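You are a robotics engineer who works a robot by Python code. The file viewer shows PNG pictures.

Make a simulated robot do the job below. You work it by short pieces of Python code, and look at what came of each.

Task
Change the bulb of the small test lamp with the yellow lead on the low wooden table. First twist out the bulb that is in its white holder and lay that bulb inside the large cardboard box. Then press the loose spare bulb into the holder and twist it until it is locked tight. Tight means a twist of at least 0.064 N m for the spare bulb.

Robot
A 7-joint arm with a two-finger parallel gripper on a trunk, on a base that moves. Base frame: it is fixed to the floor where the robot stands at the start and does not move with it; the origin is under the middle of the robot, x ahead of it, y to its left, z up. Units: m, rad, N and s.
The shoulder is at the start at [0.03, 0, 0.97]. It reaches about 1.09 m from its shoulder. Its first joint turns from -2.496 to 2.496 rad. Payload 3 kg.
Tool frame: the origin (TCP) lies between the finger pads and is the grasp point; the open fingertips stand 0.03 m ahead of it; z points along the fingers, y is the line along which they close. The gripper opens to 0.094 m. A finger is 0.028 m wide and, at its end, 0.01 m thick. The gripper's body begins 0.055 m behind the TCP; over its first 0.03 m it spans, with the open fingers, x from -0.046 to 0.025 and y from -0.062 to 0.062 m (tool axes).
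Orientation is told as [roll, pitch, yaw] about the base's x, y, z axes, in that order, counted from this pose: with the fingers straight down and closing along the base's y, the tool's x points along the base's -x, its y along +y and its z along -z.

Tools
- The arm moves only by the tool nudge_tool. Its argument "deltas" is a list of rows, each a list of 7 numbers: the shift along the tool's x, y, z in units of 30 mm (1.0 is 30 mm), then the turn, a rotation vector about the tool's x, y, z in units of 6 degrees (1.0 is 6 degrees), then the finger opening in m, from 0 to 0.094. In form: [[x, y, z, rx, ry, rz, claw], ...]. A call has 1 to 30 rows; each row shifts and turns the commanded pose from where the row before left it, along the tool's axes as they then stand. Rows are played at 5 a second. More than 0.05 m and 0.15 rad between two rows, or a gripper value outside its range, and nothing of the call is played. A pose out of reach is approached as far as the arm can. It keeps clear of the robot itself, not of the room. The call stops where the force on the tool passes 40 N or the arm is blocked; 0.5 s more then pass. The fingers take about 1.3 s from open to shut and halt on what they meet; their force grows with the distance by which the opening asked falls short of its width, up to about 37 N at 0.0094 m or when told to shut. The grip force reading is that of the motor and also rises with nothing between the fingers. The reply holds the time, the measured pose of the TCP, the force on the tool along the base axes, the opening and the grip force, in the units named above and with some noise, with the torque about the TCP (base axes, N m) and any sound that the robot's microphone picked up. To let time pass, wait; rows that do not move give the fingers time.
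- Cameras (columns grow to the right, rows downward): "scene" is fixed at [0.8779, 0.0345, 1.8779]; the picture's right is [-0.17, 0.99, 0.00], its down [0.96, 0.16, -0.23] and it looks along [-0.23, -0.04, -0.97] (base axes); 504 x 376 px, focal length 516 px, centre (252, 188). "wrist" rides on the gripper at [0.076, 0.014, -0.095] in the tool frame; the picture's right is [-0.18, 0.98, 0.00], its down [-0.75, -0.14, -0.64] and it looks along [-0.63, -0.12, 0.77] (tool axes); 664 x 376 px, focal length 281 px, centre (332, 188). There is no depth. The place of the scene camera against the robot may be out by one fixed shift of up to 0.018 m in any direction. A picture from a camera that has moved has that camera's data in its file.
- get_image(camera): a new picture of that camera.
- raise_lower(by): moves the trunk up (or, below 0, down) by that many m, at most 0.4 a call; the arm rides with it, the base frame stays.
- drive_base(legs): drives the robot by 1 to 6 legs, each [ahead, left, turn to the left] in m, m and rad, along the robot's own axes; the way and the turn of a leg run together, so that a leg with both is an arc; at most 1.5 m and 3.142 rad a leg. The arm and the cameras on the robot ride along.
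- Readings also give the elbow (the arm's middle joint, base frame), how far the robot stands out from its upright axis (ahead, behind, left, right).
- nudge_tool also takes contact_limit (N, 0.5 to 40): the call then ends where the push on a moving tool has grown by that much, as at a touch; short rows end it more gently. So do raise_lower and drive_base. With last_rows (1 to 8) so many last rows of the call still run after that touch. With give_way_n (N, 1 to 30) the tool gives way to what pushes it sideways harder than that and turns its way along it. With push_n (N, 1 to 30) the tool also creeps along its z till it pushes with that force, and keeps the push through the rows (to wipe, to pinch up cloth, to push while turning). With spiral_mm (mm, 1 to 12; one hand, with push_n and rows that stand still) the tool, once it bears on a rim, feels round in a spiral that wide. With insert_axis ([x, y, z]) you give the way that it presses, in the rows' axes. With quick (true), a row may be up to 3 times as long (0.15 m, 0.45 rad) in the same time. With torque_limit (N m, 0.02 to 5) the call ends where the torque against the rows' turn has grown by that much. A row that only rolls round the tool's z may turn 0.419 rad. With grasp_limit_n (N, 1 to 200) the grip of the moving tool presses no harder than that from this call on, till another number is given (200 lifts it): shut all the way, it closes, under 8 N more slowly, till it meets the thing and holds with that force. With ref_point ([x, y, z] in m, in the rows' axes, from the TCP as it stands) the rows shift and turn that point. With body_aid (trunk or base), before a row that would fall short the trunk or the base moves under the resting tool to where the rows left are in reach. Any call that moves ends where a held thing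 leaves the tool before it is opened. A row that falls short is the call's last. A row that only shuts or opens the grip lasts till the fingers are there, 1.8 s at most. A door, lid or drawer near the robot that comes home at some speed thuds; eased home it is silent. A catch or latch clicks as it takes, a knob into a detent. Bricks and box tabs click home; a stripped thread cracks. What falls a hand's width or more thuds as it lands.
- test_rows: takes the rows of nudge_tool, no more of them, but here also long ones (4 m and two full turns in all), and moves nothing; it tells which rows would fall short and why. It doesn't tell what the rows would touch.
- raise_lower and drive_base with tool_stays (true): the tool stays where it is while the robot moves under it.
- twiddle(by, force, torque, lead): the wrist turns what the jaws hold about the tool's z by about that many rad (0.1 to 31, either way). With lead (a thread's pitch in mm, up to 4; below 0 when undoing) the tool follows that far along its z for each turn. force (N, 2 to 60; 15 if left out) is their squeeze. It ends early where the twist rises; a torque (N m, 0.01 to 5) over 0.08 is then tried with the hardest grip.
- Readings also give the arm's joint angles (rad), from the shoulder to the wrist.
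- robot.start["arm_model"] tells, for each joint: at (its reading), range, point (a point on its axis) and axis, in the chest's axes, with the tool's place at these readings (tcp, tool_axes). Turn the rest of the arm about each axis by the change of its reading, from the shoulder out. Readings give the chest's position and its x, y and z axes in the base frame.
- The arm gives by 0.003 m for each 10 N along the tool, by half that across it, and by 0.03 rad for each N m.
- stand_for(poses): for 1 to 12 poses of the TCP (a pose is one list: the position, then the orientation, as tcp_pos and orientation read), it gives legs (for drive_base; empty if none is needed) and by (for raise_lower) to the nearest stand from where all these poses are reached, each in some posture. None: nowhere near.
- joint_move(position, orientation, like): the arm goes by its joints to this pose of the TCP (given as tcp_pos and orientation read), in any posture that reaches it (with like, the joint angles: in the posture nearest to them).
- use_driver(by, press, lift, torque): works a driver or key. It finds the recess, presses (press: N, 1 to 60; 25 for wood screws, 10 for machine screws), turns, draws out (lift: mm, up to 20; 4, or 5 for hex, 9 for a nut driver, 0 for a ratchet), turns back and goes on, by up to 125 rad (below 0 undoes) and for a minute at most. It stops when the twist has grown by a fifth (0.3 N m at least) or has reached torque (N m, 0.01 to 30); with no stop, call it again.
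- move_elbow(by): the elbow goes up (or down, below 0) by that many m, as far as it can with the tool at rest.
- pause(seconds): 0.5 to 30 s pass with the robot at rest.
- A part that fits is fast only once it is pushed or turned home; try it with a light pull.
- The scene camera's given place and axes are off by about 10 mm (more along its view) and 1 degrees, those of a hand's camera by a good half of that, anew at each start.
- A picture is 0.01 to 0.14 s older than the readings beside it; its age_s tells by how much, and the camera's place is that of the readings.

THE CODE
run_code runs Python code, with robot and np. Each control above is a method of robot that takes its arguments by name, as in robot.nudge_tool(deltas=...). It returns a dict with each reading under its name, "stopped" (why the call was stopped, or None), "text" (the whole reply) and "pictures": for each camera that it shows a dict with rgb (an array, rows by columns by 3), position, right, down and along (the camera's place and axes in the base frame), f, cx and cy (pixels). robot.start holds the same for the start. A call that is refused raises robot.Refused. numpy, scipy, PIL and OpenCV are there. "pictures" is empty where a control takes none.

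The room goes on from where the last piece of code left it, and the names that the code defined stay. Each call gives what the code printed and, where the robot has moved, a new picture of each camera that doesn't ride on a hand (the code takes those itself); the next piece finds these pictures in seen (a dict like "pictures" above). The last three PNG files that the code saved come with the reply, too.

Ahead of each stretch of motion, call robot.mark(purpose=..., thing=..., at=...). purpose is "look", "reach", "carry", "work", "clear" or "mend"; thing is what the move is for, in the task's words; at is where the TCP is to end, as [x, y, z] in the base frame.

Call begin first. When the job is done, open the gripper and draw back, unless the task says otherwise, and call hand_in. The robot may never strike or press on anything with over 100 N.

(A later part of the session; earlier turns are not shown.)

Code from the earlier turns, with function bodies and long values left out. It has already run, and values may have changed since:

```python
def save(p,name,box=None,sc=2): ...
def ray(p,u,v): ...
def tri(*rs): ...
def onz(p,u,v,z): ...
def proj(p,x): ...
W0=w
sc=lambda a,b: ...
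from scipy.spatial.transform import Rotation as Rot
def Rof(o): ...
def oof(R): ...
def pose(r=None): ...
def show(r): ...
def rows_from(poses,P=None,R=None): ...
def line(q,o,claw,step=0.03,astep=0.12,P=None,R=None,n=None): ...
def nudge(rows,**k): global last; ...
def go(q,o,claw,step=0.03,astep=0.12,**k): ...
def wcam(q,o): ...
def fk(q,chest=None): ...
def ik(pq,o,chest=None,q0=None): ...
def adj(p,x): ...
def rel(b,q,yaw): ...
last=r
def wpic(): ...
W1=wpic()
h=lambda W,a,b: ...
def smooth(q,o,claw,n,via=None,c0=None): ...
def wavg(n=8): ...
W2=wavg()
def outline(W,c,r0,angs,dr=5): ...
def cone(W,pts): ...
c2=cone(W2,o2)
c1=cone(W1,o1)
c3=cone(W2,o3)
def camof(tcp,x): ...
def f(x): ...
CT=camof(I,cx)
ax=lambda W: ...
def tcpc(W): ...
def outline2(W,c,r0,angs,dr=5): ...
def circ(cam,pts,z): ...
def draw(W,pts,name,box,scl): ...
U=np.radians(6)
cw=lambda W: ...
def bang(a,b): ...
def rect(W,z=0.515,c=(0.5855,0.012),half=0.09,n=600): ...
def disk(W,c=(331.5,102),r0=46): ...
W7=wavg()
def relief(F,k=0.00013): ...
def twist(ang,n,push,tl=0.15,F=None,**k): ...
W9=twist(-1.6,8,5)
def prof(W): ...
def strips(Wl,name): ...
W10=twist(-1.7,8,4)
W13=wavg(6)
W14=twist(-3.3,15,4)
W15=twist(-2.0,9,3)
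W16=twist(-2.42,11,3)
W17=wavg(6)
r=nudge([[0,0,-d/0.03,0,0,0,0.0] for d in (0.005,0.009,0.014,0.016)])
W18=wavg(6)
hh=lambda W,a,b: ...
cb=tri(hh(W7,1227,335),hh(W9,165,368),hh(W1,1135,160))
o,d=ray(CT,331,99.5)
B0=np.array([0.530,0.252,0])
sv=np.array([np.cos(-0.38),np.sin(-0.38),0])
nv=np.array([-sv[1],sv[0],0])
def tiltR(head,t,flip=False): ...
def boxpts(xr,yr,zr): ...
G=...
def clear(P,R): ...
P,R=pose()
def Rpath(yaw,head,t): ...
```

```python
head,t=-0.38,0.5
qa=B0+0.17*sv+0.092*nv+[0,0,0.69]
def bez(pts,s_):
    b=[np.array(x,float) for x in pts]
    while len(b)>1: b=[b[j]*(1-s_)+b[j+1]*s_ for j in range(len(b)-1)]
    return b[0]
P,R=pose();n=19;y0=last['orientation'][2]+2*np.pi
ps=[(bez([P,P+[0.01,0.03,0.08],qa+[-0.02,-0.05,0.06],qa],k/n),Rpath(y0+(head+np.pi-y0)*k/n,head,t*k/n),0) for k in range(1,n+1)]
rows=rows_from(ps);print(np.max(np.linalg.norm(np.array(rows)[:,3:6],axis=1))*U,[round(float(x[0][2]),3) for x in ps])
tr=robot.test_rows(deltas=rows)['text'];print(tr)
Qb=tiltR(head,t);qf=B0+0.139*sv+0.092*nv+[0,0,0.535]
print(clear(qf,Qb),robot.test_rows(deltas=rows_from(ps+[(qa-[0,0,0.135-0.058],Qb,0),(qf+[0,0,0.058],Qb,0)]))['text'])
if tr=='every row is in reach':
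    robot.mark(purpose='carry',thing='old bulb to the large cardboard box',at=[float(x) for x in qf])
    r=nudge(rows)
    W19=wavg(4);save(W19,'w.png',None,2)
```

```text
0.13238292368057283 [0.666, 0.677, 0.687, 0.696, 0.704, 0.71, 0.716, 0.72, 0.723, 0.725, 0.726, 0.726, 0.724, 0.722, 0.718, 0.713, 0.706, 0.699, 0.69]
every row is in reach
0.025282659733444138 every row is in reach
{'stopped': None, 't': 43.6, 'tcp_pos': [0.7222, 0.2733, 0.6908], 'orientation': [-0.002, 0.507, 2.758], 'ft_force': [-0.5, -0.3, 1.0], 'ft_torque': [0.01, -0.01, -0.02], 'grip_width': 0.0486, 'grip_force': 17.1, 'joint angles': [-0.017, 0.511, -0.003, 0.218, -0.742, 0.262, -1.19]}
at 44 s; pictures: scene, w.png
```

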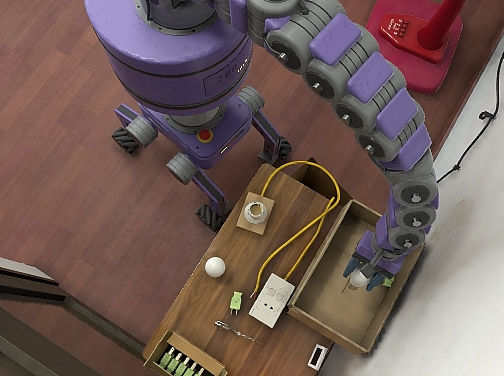

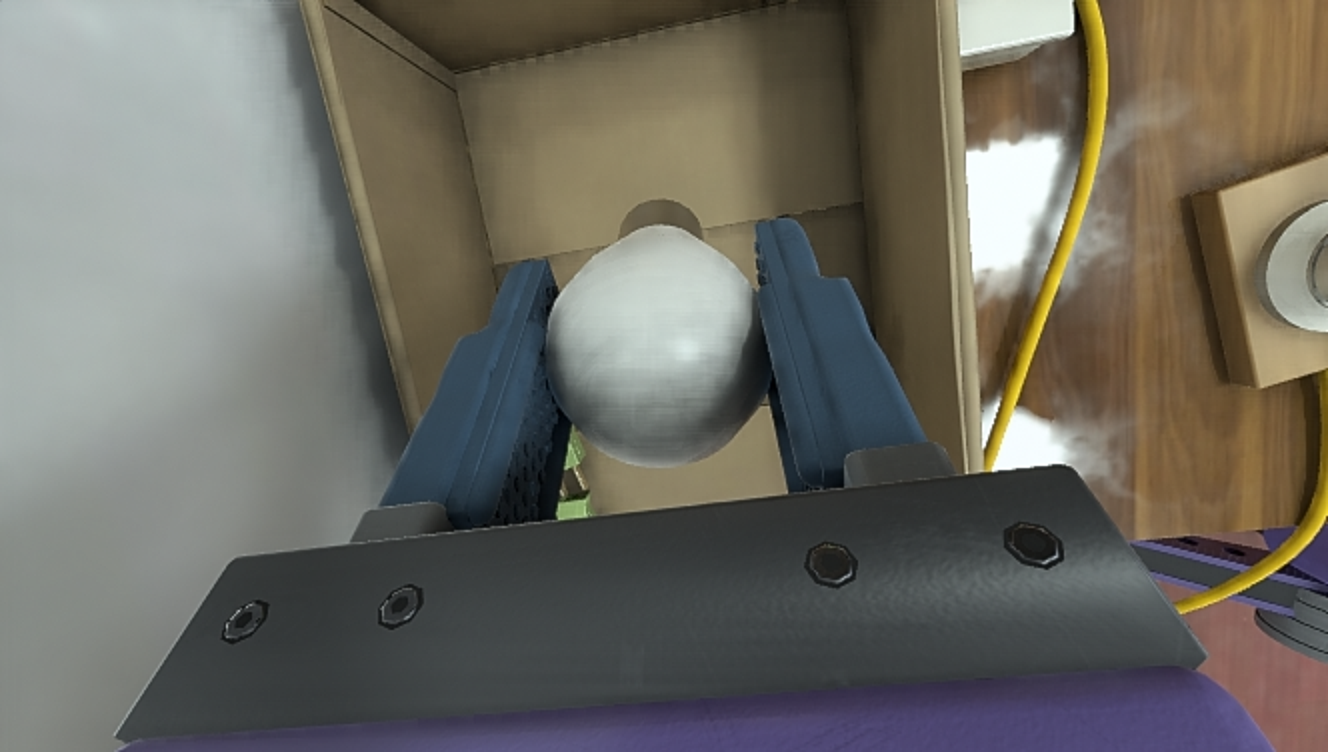

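```python
sn=lambda X:np.round([(X-B0)@sv,(X-B0)@nv,X[2]],3)
for a,b,z in [(938,50,0.607),(960,450,0.607),(330,50,0.607),(415,420,0.607),(455,72,0.503),(848,0,0.503),(863,203,0.503),(493,263,0.503),(590,480,0.51)]: print(sn(onz(cw(W19),a/2,b/2,z)))
print(sn(tcpc(W19)[0]))
```

```text
[0.244 0.001 0.607]
[0.111 0.003 0.607]
[0.283 0.2   0.607]
[0.15  0.203 0.607]
[0.307 0.198 0.503]
[0.301 0.    0.503]
[0.207 0.002 0.503]
[0.209 0.2   0.503]
[0.081 0.168 0.51 ]
[0.171 0.094 0.69 ]
at 44 s; pictures: none, as the robot has not moved
```

```python
robot.mark(purpose='carry',thing='old bulb down onto the floor of the large cardboard box',at=[float(x) for x in qf])
r=robot.raise_lower(by=-0.058);last=r;show(r)
ob=oof(Qb)
r=nudge(rows_from(smooth([qa[0],qa[1],0.578],ob,0,4)))
r=go([qa[0],qa[1],0.548],ob,0,step=0.003,contact_limit=2.0,grasp_limit_n=5)
W20=wavg(4);save(W20,'w.png',None,2);print(tcpc(W20)[0])
```

```text
{'stopped': None, 't': 44.9, 'tcp_pos': [0.7225, 0.2757, 0.632], 'orientation': [-0.003, 0.505, 2.761], 'ft_force': [0.4, 0.8, -0.1], 'ft_torque': [0.01, 0.0, -0.02], 'grip_width': 0.0486, 'grip_force': 17.5, 'joint angles': [0.052, 0.515, -0.056, 0.215, -0.728, 0.267, -1.176]}
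{'stopped': None, 't': 46.5, 'tcp_pos': [0.7208, 0.2749, 0.5787], 'orientation': [-0.002, 0.5, 2.758], 'ft_force': [-0.1, -0.3, -0.1], 'ft_torque': [0.03, 0.05, 0.01], 'grip_width': 0.0486, 'grip_force': 17.7, 'joint angles': [0.054, 0.565, -0.054, 0.178, -0.744, 0.267, -1.171]}
{'stopped': "stopped in row 7: the force on the tool changed by as much as was asked; the commanded pose now lies on the row's line, as far along as the tool got", 't': 48.4, 'tcp_pos': [0.7231, 0.2729, 0.5654], 'orientation': [0.001, 0.494, 2.761], 'ft_force': [0.3, -0.3, -0.4], 'ft_torque': [0.0, -0.03, 0.0], 'grip_width': 0.049, 'grip_force': 5.8, 'joint angles': [0.063, 0.579, -0.054, 0.162, -0.73, 0.271, -1.199]}
[0.7243 0.2759 0.5654]
at 48 s; pictures: scene, w.png
```

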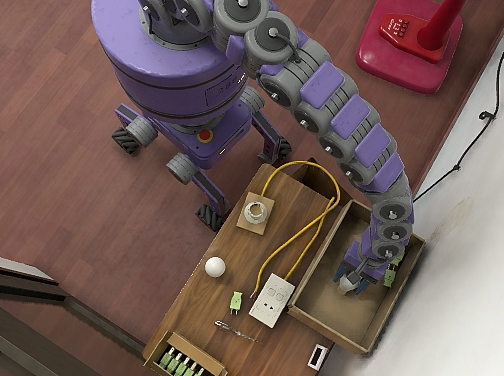

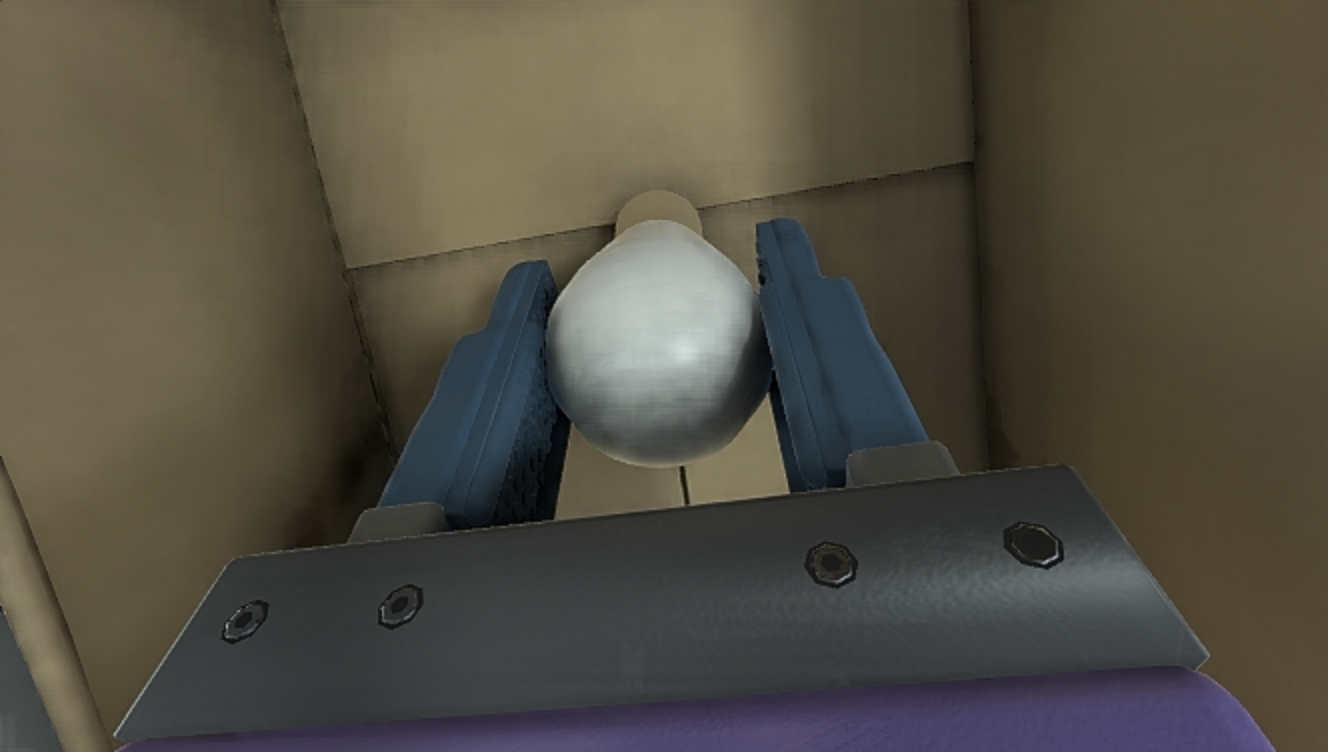

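```python
P,R=pose();P=np.array([0.7228,0.2738,0.5645]);L=0.0555;a0=np.radians(19);a1=np.radians(58)
ps=[]
for k in range(1,8):
    a=a0+(a1-a0)*k/7
    ps.append((P-sv*L*0.9*(np.sin(a)-np.sin(a0))+[0,0,L*(np.cos(a)-np.cos(a0))-0.001],Qb,0))
print(ps[-1][0])
r=nudge(rows_from(ps),contact_limit=7)
W21=wavg(4);save(W21,'w.png',None,2);print(tcpc(W21)[0])
```

```text
[0.6986 0.2835 0.5404]
{'stopped': None, 't': 50.2, 'tcp_pos': [0.6968, 0.282, 0.5394], 'orientation': [-0.002, 0.503, 2.771], 'ft_force': [-0.1, -0.7, -0.4], 'ft_torque': [-0.02, -0.02, 0.03], 'grip_width': 0.0495, 'grip_force': 6.7, 'joint angles': [0.033, 0.602, -0.063, 0.15, -0.756, 0.274, -1.14]}
[0.6989 0.2851 0.5402]
at 50 s; pictures: scene, w.png
```

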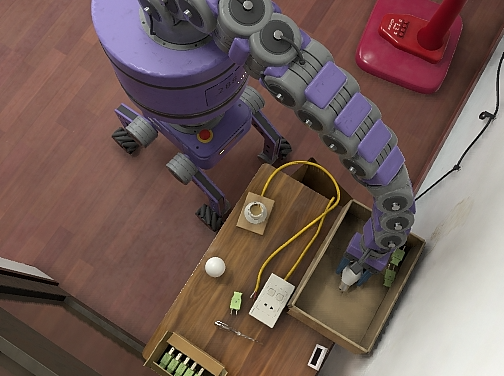

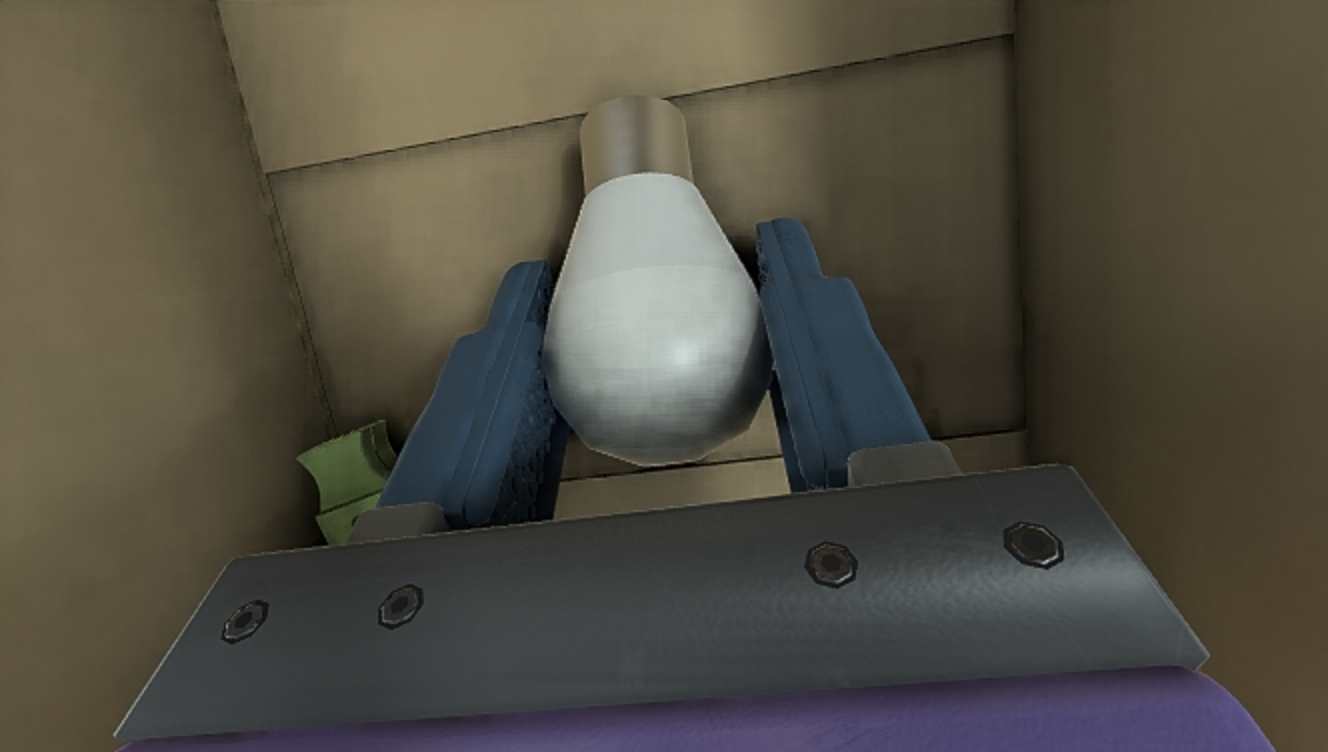

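```python
robot.mark(purpose='clear',thing='old bulb in the large cardboard box',at=[0.70,0.28,0.66])
r=nudge([[0,0,0,0,0,0,0.055],[0,0,0,0,0,0,0.072]]);print(r.get('sound'))
P,R=pose()
r=nudge(rows_from([(P+[0,0,d],R,0.072) for d in (0.008,0.022,0.043,0.068,0.094,0.12)]))
W22=wavg(2);save(W22,'a.png',None,1.5)
P,R=pose();n=11;qs=np.array([0.748,-0.064,0.655])
ps=[]
for k in range(1,n+1):
    u=k/n;u=0.5*u+0.5*(3*u*u-2*u**3)
    ps.append((bez([P,P+[0.0,-0.02,0.07],qs+[0,0.03,0.07],qs],u),Rpath(head+np.pi,head,t*(1-u)),0.072+0.008*u))
rows=rows_from(ps);print(np.linalg.norm(np.array(rows)[:,:3],axis=1).max()*0.03,min(clear(a,b) for a,b,c in ps))
print(robot.test_rows(deltas=rows)['text'])
```

```text
{'stopped': None, 't': 51.8, 'tcp_pos': [0.6972, 0.2825, 0.5395], 'orientation': [0.005, 0.503, 2.772], 'ft_force': [1.3, 0.2, 0.1], 'ft_torque': [-0.01, 0.01, -0.01], 'grip_width': 0.0721, 'grip_force': 0.0, 'joint angles': [0.037, 0.604, -0.065, 0.147, -0.747, 0.279, -1.152]}
None
{'stopped': None, 't': 53.6, 'tcp_pos': [0.6975, 0.2819, 0.6613], 'orientation': [0.005, 0.503, 2.772], 'ft_force': [-0.5, 0.7, 0.1], 'ft_torque': [0.02, 0.02, 0.03], 'grip_width': 0.0721, 'grip_force': 0.0, 'joint angles': [0.037, 0.483, -0.077, 0.241, -0.695, 0.269, -1.15]}
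0.05508975348693079 0.04028766530488643
every row is in reach
at 54 s; pictures: scene, a.png
```

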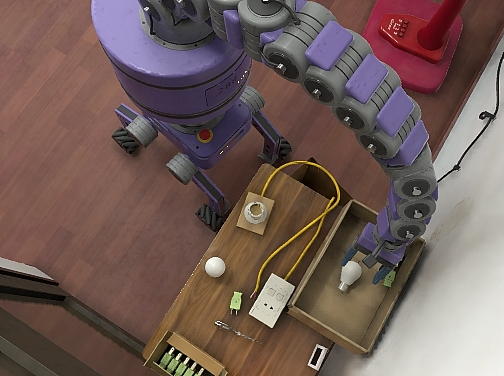

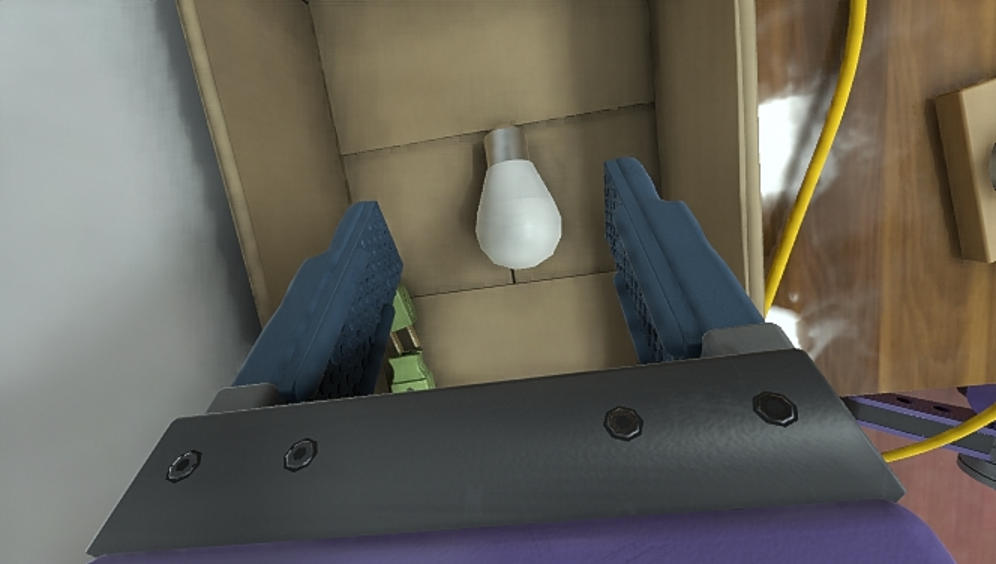

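```python
P,R=pose();n=14;qs=np.array([0.748,-0.064,0.64])
ps=[]
for k in range(1,n+1):
    u=k/n;u=0.5*u+0.5*(3*u*u-2*u**3)
    ps.append((bez([P,P+[0.0,-0.02,0.07],qs+[0,0.03,0.08],qs],u),Rpath(head+np.pi,head,t*(1-u)),0.076))
robot.mark(purpose='reach',thing='loose spare bulb',at=[0.748,-0.064,0.563])
r=nudge(rows_from(ps))
W23=wavg(6);save(W23,'w.png',None,2);print(tcpc(W23)[0],oof(tcpc(W23)[1]))
```

```text
{'stopped': None, 't': 57.9, 'tcp_pos': [0.747, -0.0656, 0.6379], 'orientation': [-0.008, 0.0, 2.756], 'ft_force': [0.5, 0.2, 0.4], 'ft_torque': [0.01, 0.0, -0.02], 'grip_width': 0.0762, 'grip_force': 0.0, 'joint angles': [0.344, 0.394, 0.396, 0.391, -0.77, 0.127, -2.135]}
[ 0.7483 -0.0629  0.6396] [-0.0082 -0.0007  2.7567]
at 58 s; pictures: scene, w.png
```

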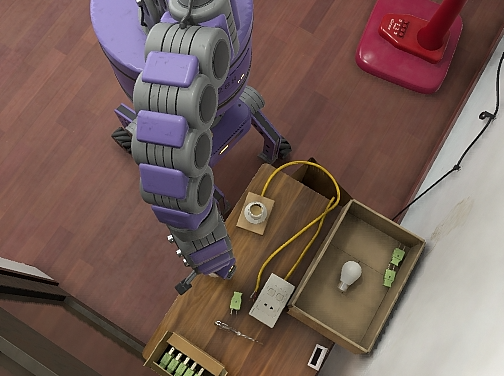

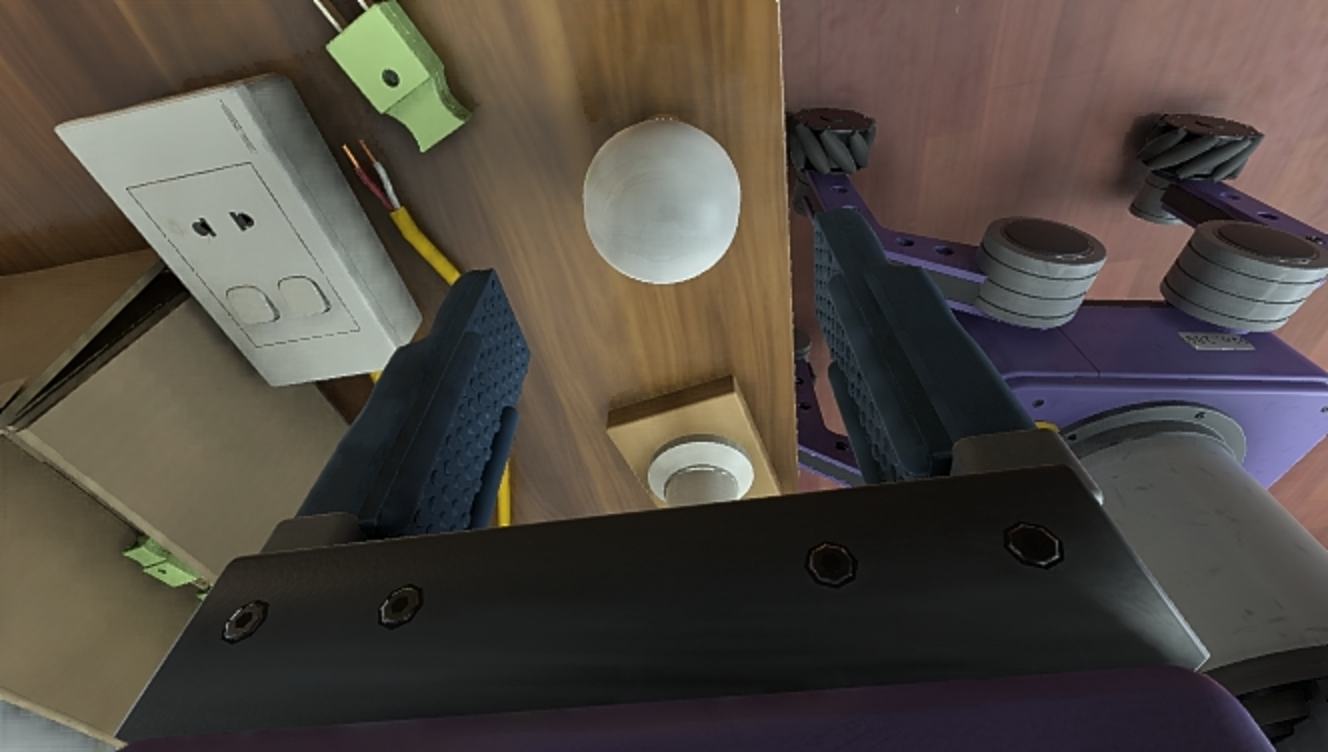

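```python
o5=outline2(W23,(331,101),40,np.radians(np.arange(-25,206,5)),4);c5=cone(W23,o5);print(c5)
o,d=ray(cw(W23),*c5[0]);Xs=o+d*0.0248/np.sin(c5[1]);print(Xs)
print(tri(ray(cw(W23),*c5[0]),ray(cw(W2),*c3[0]),ray(cw(W1),*c1[0])))
o,d=ray(cw(W2),*c2[0]);print('old, same method',o+d*0.0248/np.sin(c2[1]))
```

```text
(array([330.979 , 102.3553]), np.float64(0.13468361823755892), np.float64(0.2748026497765084))
[ 0.7511 -0.0644  0.5637]
(array([ 0.7496, -0.0652,  0.5613]), [0.0015265391697339202, 0.0018468358541692063, 0.0003271555265156037])
old, same method [0.5846 0.0116 0.5984]
at 58 s; pictures: none, as the robot has not moved
```

```python
def moveW(W,q,o,claw,n,via=None):
    P,R=tcpc(W);rv=Rot.from_matrix(R.T@Rof(o)).as_rotvec();ps=[]
    for k in range(1,n+1):
        u=k/n;u=0.5*u+0.5*(3*u*u-2*u**3)
        ps.append((bez([P]+(via or [])+[q],u),R@Rot.from_rotvec(rv*u).as_matrix(),claw))
    return rows_from(ps,P,R)
robot.mark(purpose='reach',thing='loose spare bulb',at=[0.7506,-0.0646,0.566])
r=nudge(moveW(W23,[0.7506,-0.0646,0.566],[0,0,2.76],0.07,6))
W24=wavg(6);save(W24,'w.png',None,2);print(tcpc(W24)[0],oof(tcpc(W24)[1]))
o6=outline2(W24,(330,177),58,np.radians(np.arange(-20,201,4)));c6=cone(W24,o6);print(c6)
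o,d=ray(CT,*c6[0]);print('globe in tool',o+d*0.0248/np.sin(c6[1]))
draw(W24,list(o6[:,:2]),'a.png',(230,60,440,260),5)
```

```text
{'stopped': None, 't': 59.5, 'tcp_pos': [0.7481, -0.0658, 0.5632], 'orientation': [0.003, -0.003, 2.759], 'ft_force': [-0.2, 0.7, 0.3], 'ft_torque': [-0.03, 0.0, -0.01], 'grip_width': 0.0698, 'grip_force': 0.0, 'joint angles': [0.318, 0.475, 0.349, 0.347, -0.316, 0.103, -2.478]}
[ 0.75   -0.0645  0.5639] [ 0.0032 -0.0027  2.7611]
(array([327.6653, 178.6364]), np.float64(0.2010233861675536), np.float64(0.8997883636542015))
globe in tool [-0.0006 -0.0008  0.0038]
at 59 s; pictures: scene, w.png, a.png
```

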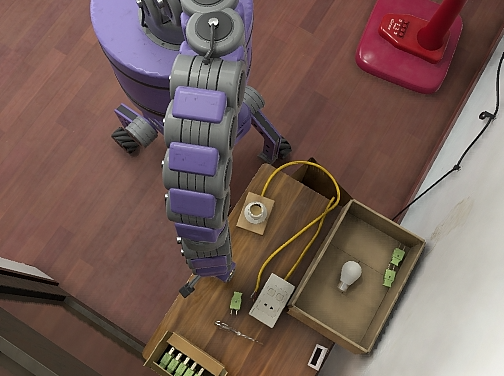

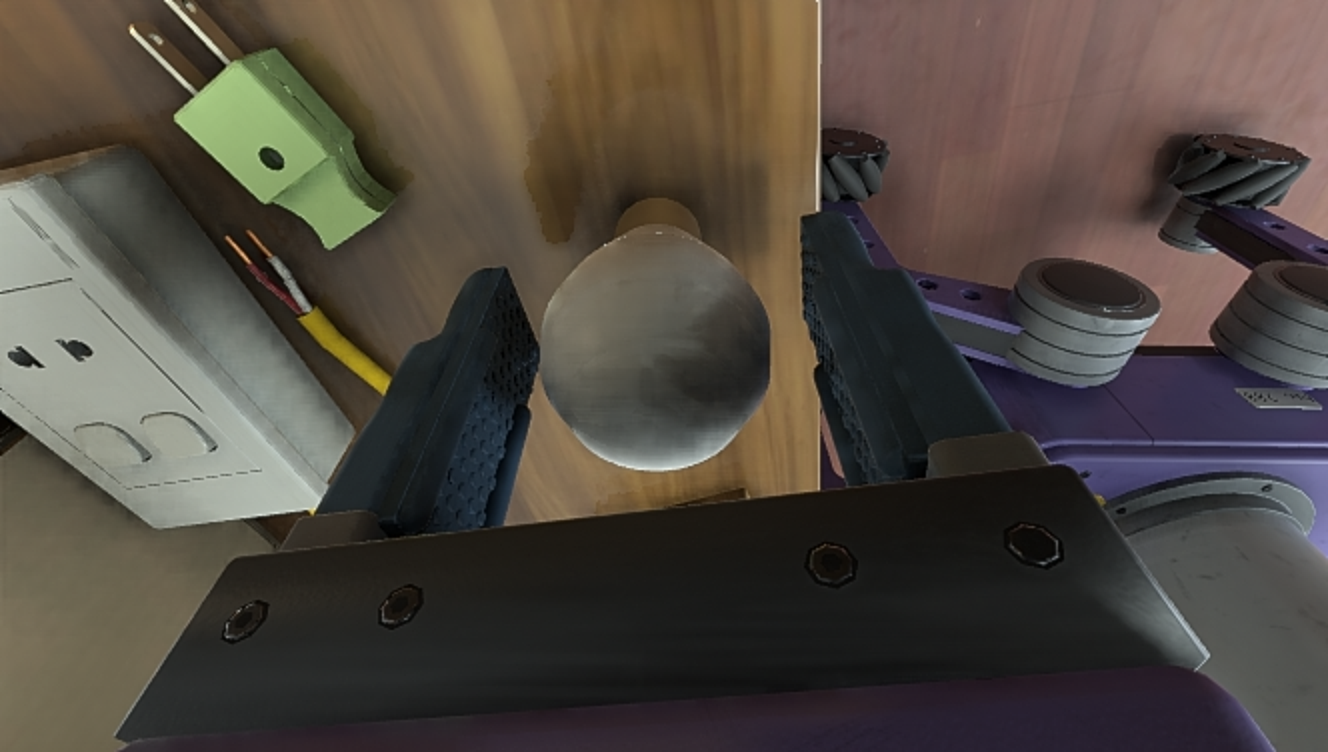

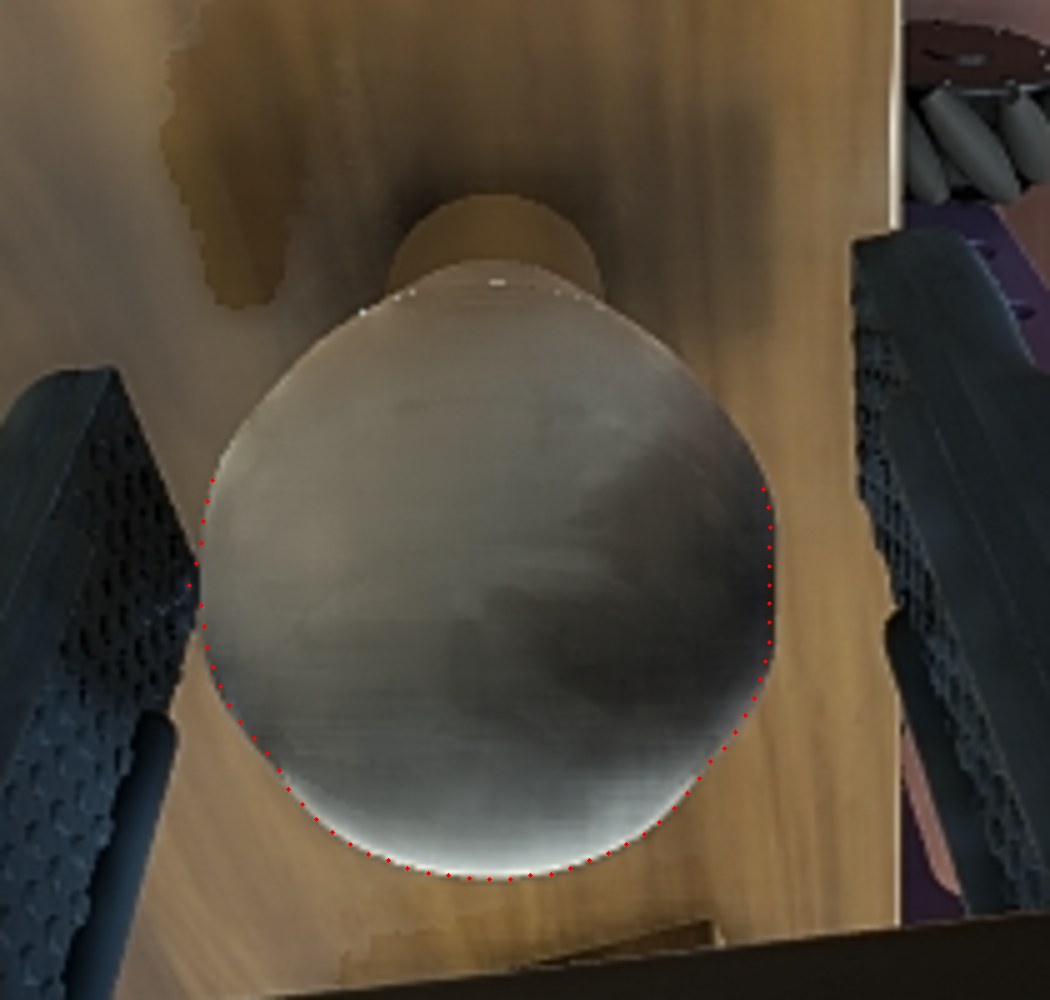

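```python
r=nudge([[-0.0003/0.03,-0.0009/0.03,0,0,0,0,0.058],[0]*7],grasp_limit_n=18)
W25=wavg(6);print(tcpc(W25)[0],oof(tcpc(W25)[1]))
save(np.hstack([W['rgb'][80:250,260:400] for W in (W18,W24,W25)]),'a.png',None,3.5)
P18,R18=tcpc(W18);dk=disk(W18,(331.5,75),38)[0]/1000;H=P18+R18@dk;print('holder',H)
for W in (W14,W15,W16,W17): print(tcpc(W)[0]+tcpc(W)[1]@disk(W)[0]/1000)
```

```text
{'stopped': None, 't': 61.1, 'tcp_pos': [0.7478, -0.065, 0.5638], 'orientation': [0.003, -0.003, 2.759], 'ft_force': [-0.7, 0.7, 0.1], 'ft_torque': [0.03, -0.01, 0.01], 'grip_width': 0.0485, 'grip_force': 17.8, 'joint angles': [0.316, 0.475, 0.349, 0.349, -0.325, 0.101, -2.47]}
[ 0.7484 -0.0633  0.5637] [ 0.0044 -0.003   2.7594]
holder [0.5851 0.0124 0.5232]
[0.5894 0.0124 0.5226]
[0.5888 0.0155 0.5226]
[0.5859 0.0142 0.5231]
[0.5861 0.0127 0.5237]
at 61 s; pictures: scene, a.png
```

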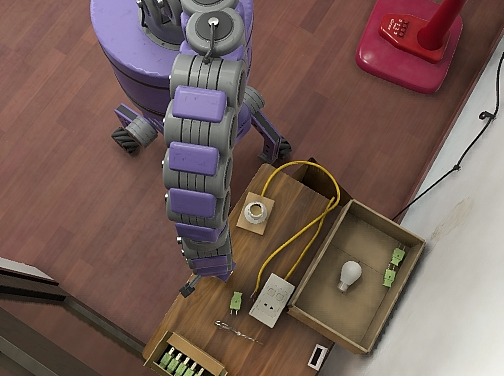

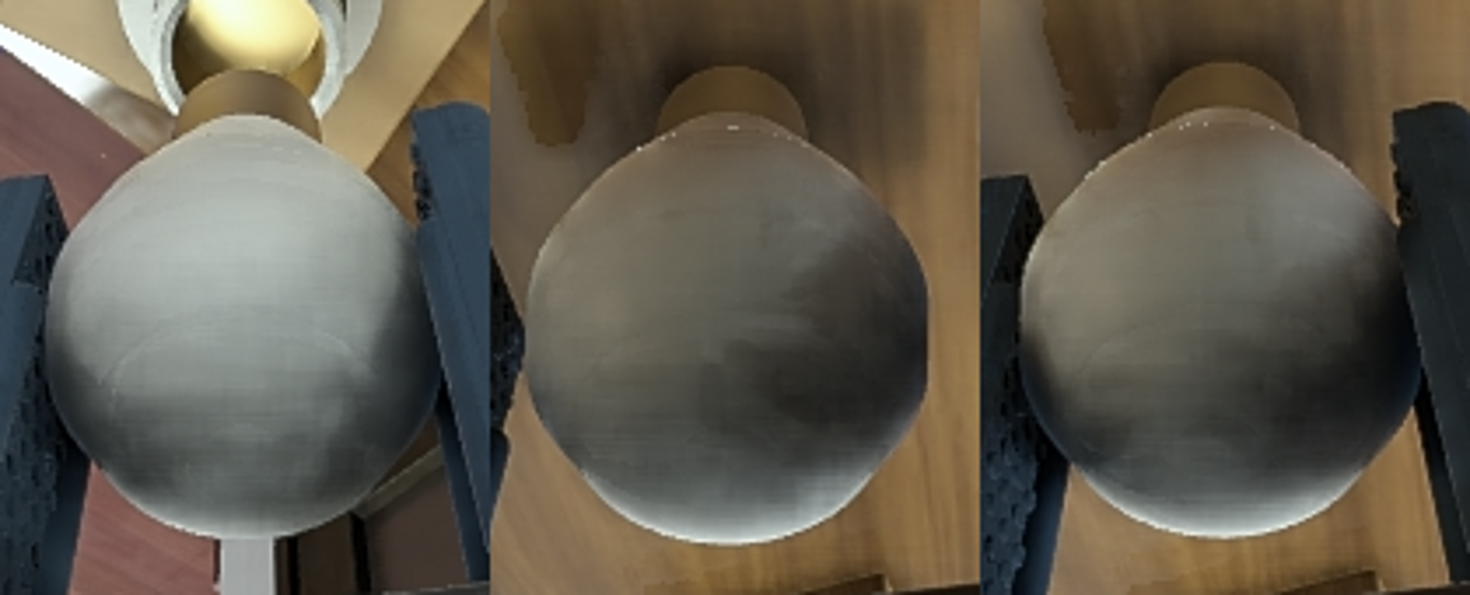

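```python
P=tcpc(W25)[0];q=np.array([0.5855,0.0126,0.632])
rows=moveW(W25,q,[0,0,3.3],0,12,via=[P+[0,0,0.12],q+[0.02,-0.01,0.05]])
tr=robot.test_rows(deltas=rows)['text'];print(tr)
print([np.round(bez([P,P+[0,0,0.12],q+[0.02,-0.01,0.05],q],u),3) for u in (0.25,0.5,0.75,0.9)])
robot.mark(purpose='carry',thing='spare bulb to the white holder',at=[0.5855,0.0126,0.607])
r=nudge(rows)
W26=wavg(6);save(W26,'w.png',None,2);print(tcpc(W26)[0],oof(tcpc(W26)[1]))
dk=disk(W26,(331.5,85),41);print(dk,tcpc(W26)[0]+tcpc(W26)[1]@dk[0]/1000)
save(W26,'a.png',(280,30,385,140),9)
```

```text
every row is in reach
[array([ 0.726, -0.053,  0.632]), array([ 0.674, -0.029,  0.662]), array([ 0.619, -0.003,  0.659]), array([0.595, 0.008, 0.645])]
{'stopped': None, 't': 64.7, 'tcp_pos': [0.5861, 0.012, 0.6293], 'orientation': [0.005, 0.0, -2.981], 'ft_force': [-0.5, 0.2, -0.2], 'ft_torque': [0.01, 0.01, -0.01], 'grip_width': 0.0484, 'grip_force': 17.9, 'joint angles': [0.483, 0.374, -0.227, 0.536, -0.878, -0.082, -1.518]}
[0.5852 0.0127 0.6321] [ 0.0033 -0.0002 -2.9798]
(array([  2.1738,  -0.5348, 107.4976]), np.float64(0.09925289077171752)) [0.5873 0.0132 0.5246]
at 65 s; pictures: scene, w.png, a.png
```

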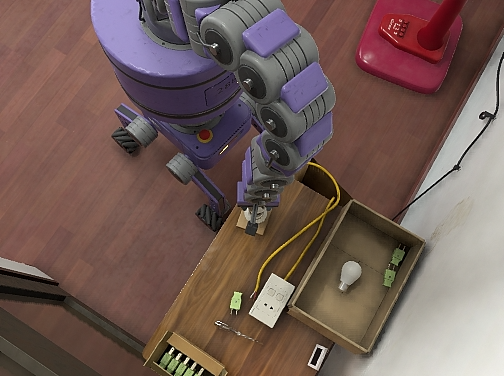

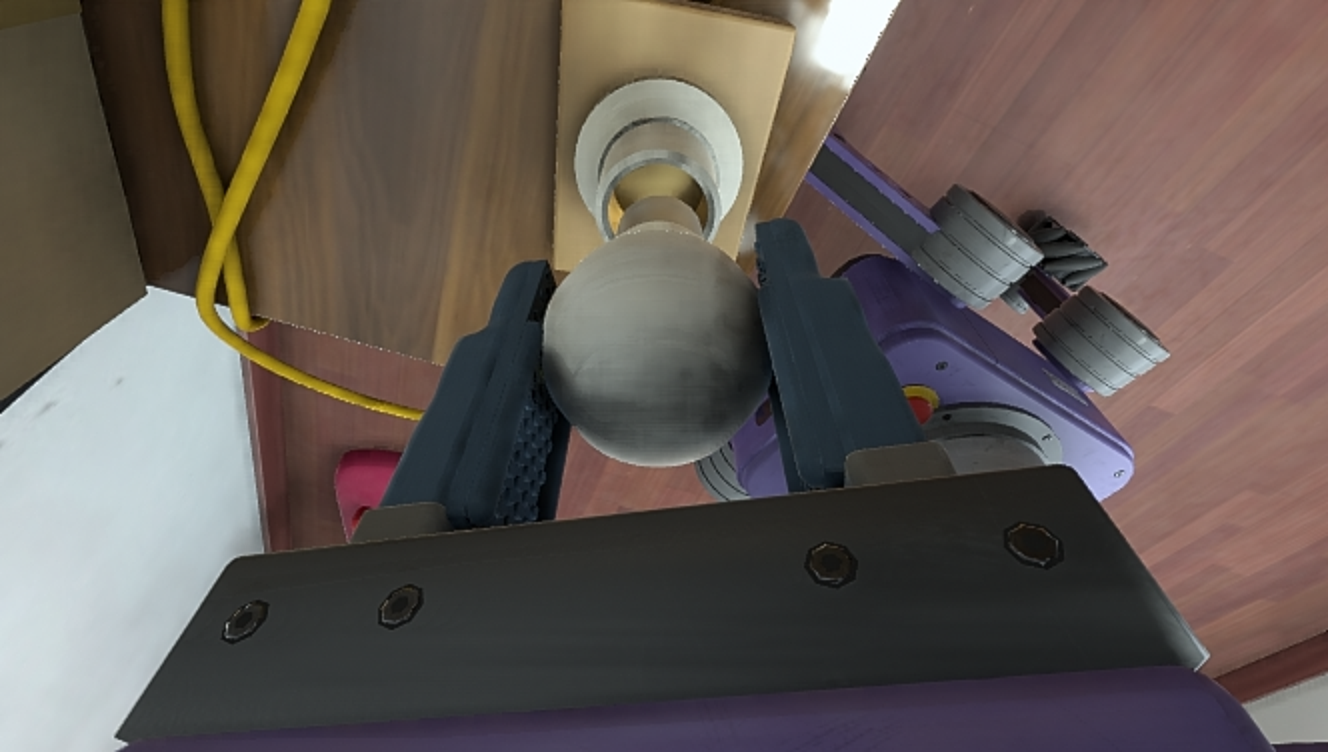

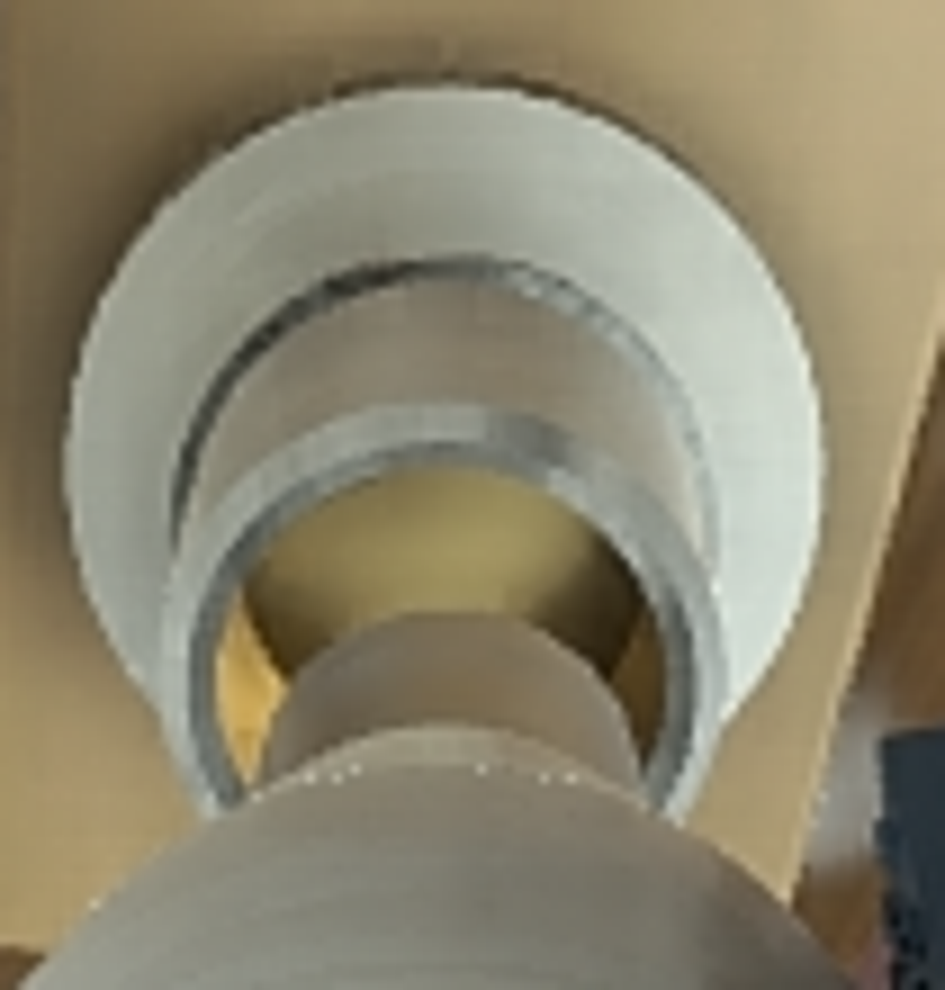

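```python
robot.mark(purpose='work',thing='press the spare bulb into the white holder',at=[0.587,0.013,0.607])
rows=[[0.0016/0.03,-0.0004/0.03,0.004/0.03,0,0,0,0]]+[[0,0,0.003/0.03,0,0,0,0]]*3+[[0,0,0.002/0.03,0,0,0,0]]*9
r=nudge(rows,contact_limit=4)
print({k:v for k,v in r.items() if k not in robot.start and k!='pictures'})
W27=wavg(6);print(tcpc(W27)[0],oof(tcpc(W27)[1]),disk(W27))
save(np.hstack([W['rgb'][40:140,280:385] for W in (W15,W16,W27)]),'a.png',None,5)
```

```text
{'stopped': "stopped in row 12: the force on the tool changed by as much as was asked; the commanded pose now lies on the row's line, as far along as the tool got", 't': 67.5, 'tcp_pos': [0.5867, 0.0112, 0.6054], 'orientation': [0.005, 0.002, -2.981], 'ft_force': [-0.8, -1.1, 2.0], 'ft_torque': [0.05, 0.03, 0.01], 'grip_width': 0.0484, 'grip_force': 17.4, 'joint angles': [0.529, 0.396, -0.276, 0.52, -0.829, -0.087, -1.51]}
{"joints allow a turn about the tool's z of": [6.283, -2.094], 'stopped in row 12': "the force on the tool changed by as much as was asked; the commanded pose now lies on the row's line, as far along as the tool got"}
[0.5891 0.014  0.6064] [ 0.002   0.002  -2.9826] (array([ 1.1533, -0.1413, 83.0559]), np.float64(0.08074226420294896))
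at 68 s; pictures: scene, a.png
```

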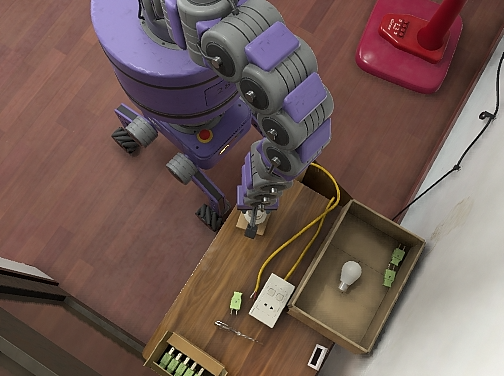

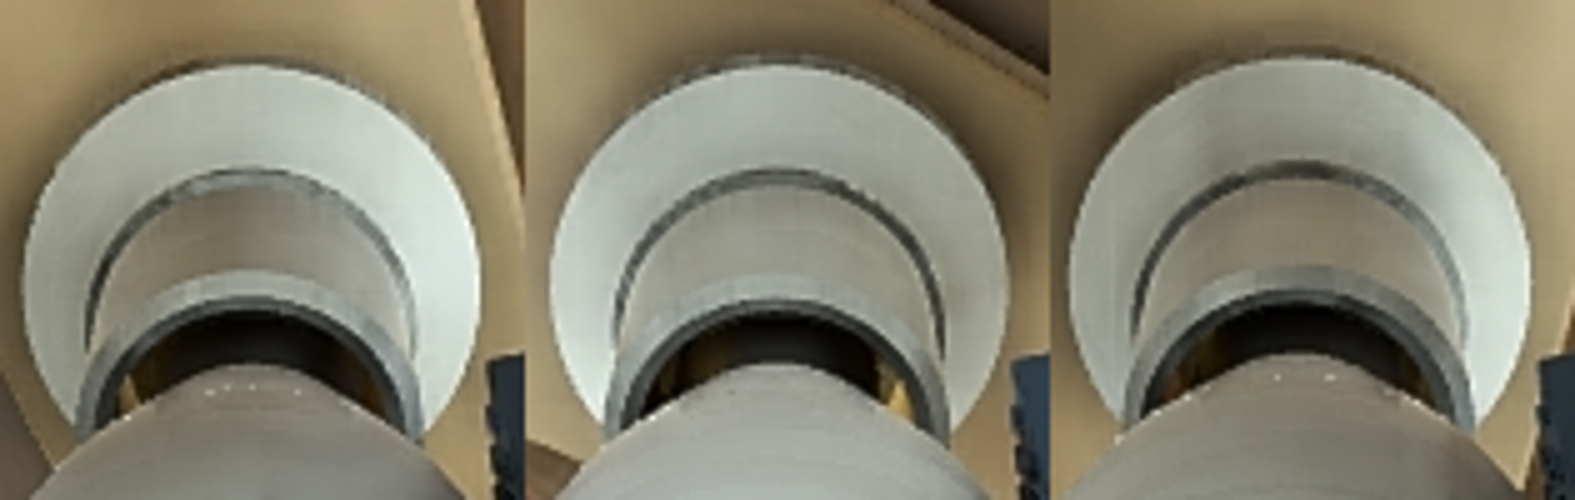

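```python
robot.mark(purpose='work',thing='press and twist the spare bulb into the white holder',at=[0.587,0.013,0.604])
W28=twist(2.6,13,6,tl=0.12)
strips([W27,W28],'b.png')
save(np.hstack([rect(W27),rect(W28)]),'a.png',None,0.8)
```

```text
{'stopped': None, 't': 70.7, 'tcp_pos': [0.5875, 0.011, 0.6044], 'orientation': [0.0, 0.002, 0.701], 'ft_force': [-0.3, 0.1, 4.8], 'ft_torque': [0.0, 0.03, -0.01], 'grip_width': 0.0484, 'grip_force': 17.8, 'joint angles': [0.354, 0.401, 0.073, 0.524, 0.304, -0.058, -0.501]}
{"joints allow a turn about the tool's z of": [4.887, -4.712]}
[0.5902 0.0111 0.606 ] [0.0017 0.0008 0.7009] (array([ 1.3618, -0.0737, 81.3968]), np.float64(0.10164611383307734))
at 71 s; pictures: scene, b.png, a.png
```

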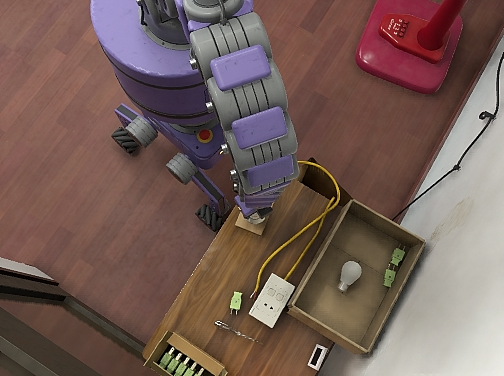

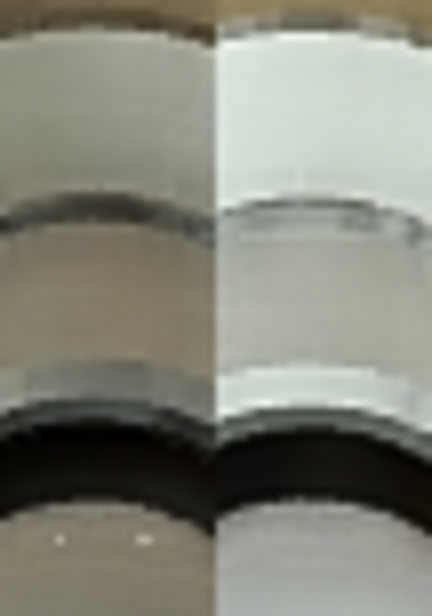

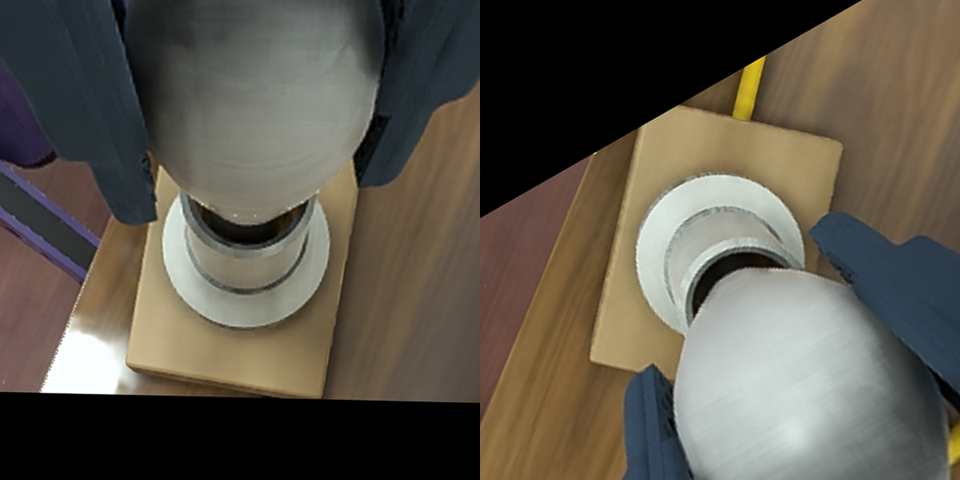

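```python
W29=twist(3.5,16,5,tl=0.12)
strips([W27,W28,W29],'b.png')
save(np.hstack([rect(W28),rect(W29)]),'a.png',None,0.8)
```

```text
{'stopped': None, 't': 74.2, 'tcp_pos': [0.5893, 0.0123, 0.6018], 'orientation': [0.003, 0.001, -2.804], 'ft_force': [0.5, -0.1, 3.9], 'ft_torque': [0.06, -0.06, -0.01], 'grip_width': 0.0484, 'grip_force': 17.5, 'joint angles': [0.019, 0.375, 0.644, 0.489, 1.063, -0.162, 1.504]}
{"joints allow a turn about the tool's z of": [1.396, -6.283]}
[0.5877 0.0136 0.6033] [ 0.0013  0.0001 -2.8023] (array([ 1.1938, -0.0878, 79.7179]), np.float64(0.08540121093967686))
at 74 s; pictures: scene, b.png, a.png
```

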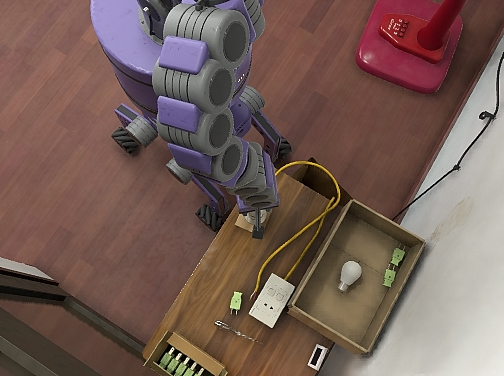

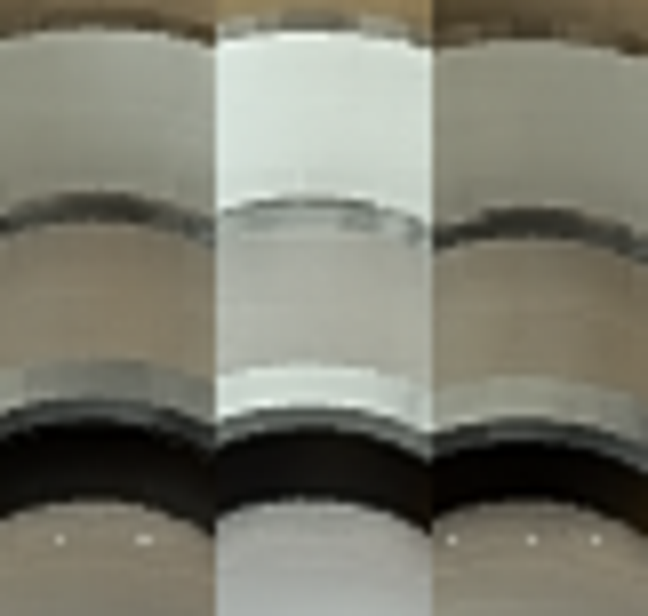

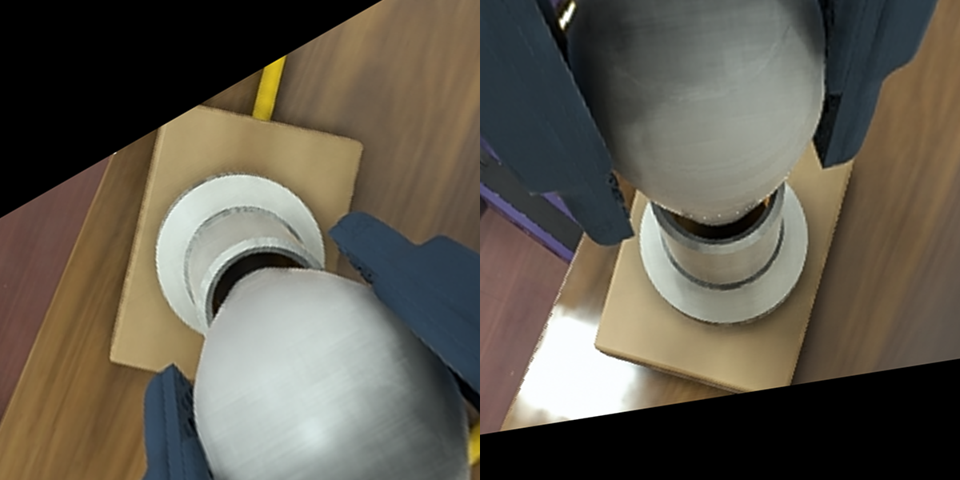

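```python
robot.mark(purpose='work',thing='turn the wrist back for a new grip on the spare bulb',at=[0.588,0.013,0.603])
rows=[[0.0008/0.03,0,-0.0011/0.03,0,0,0,0.0],[0,0,0,0,0,0,0.07]]+[[0,0,0,0,0,-0.37/U,0.07]]*13
rows[0][0]=0;rows[2][0]=0
print(robot.test_rows(deltas=rows)['text'])
r=nudge(rows);print(r["joints allow a turn about the tool's z of"])
W30=wavg(6);print(tcpc(W30)[0],oof(tcpc(W30)[1]),disk(W30))
o6=outline2(W30,(330,177),58,np.radians(np.arange(-20,201,4)));c6=cone(W30,o6);print(c6)
o,d=ray(CT,*c6[0]);print('globe in tool',o+d*0.0248/np.sin(c6[1]))
save(W30,'w.png',None,2)
```

```text
every row is in reach
{'stopped': None, 't': 78.1, 'tcp_pos': [0.5876, 0.0103, 0.6036], 'orientation': [0.002, 0.004, 2.017], 'ft_force': [0.1, 0.1, 0.0], 'ft_torque': [-0.02, 0.02, -0.03], 'grip_width': 0.0695, 'grip_force': 0.1, 'joint angles': [0.539, 0.394, -0.295, 0.518, -0.873, -0.093, -0.157]}
[6.283, -3.491]
[0.5884 0.0128 0.6043] [0.0025 0.0031 2.0175] (array([ 0.8447, -1.5464, 80.5279]), np.float64(0.3302662468023151))
(array([325.7717, 176.3518]), np.float64(0.20137041800306724), np.float64(0.4974910026195184))
globe in tool [ 0.0005 -0.0015  0.0042]
at 78 s; pictures: scene, w.png
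```

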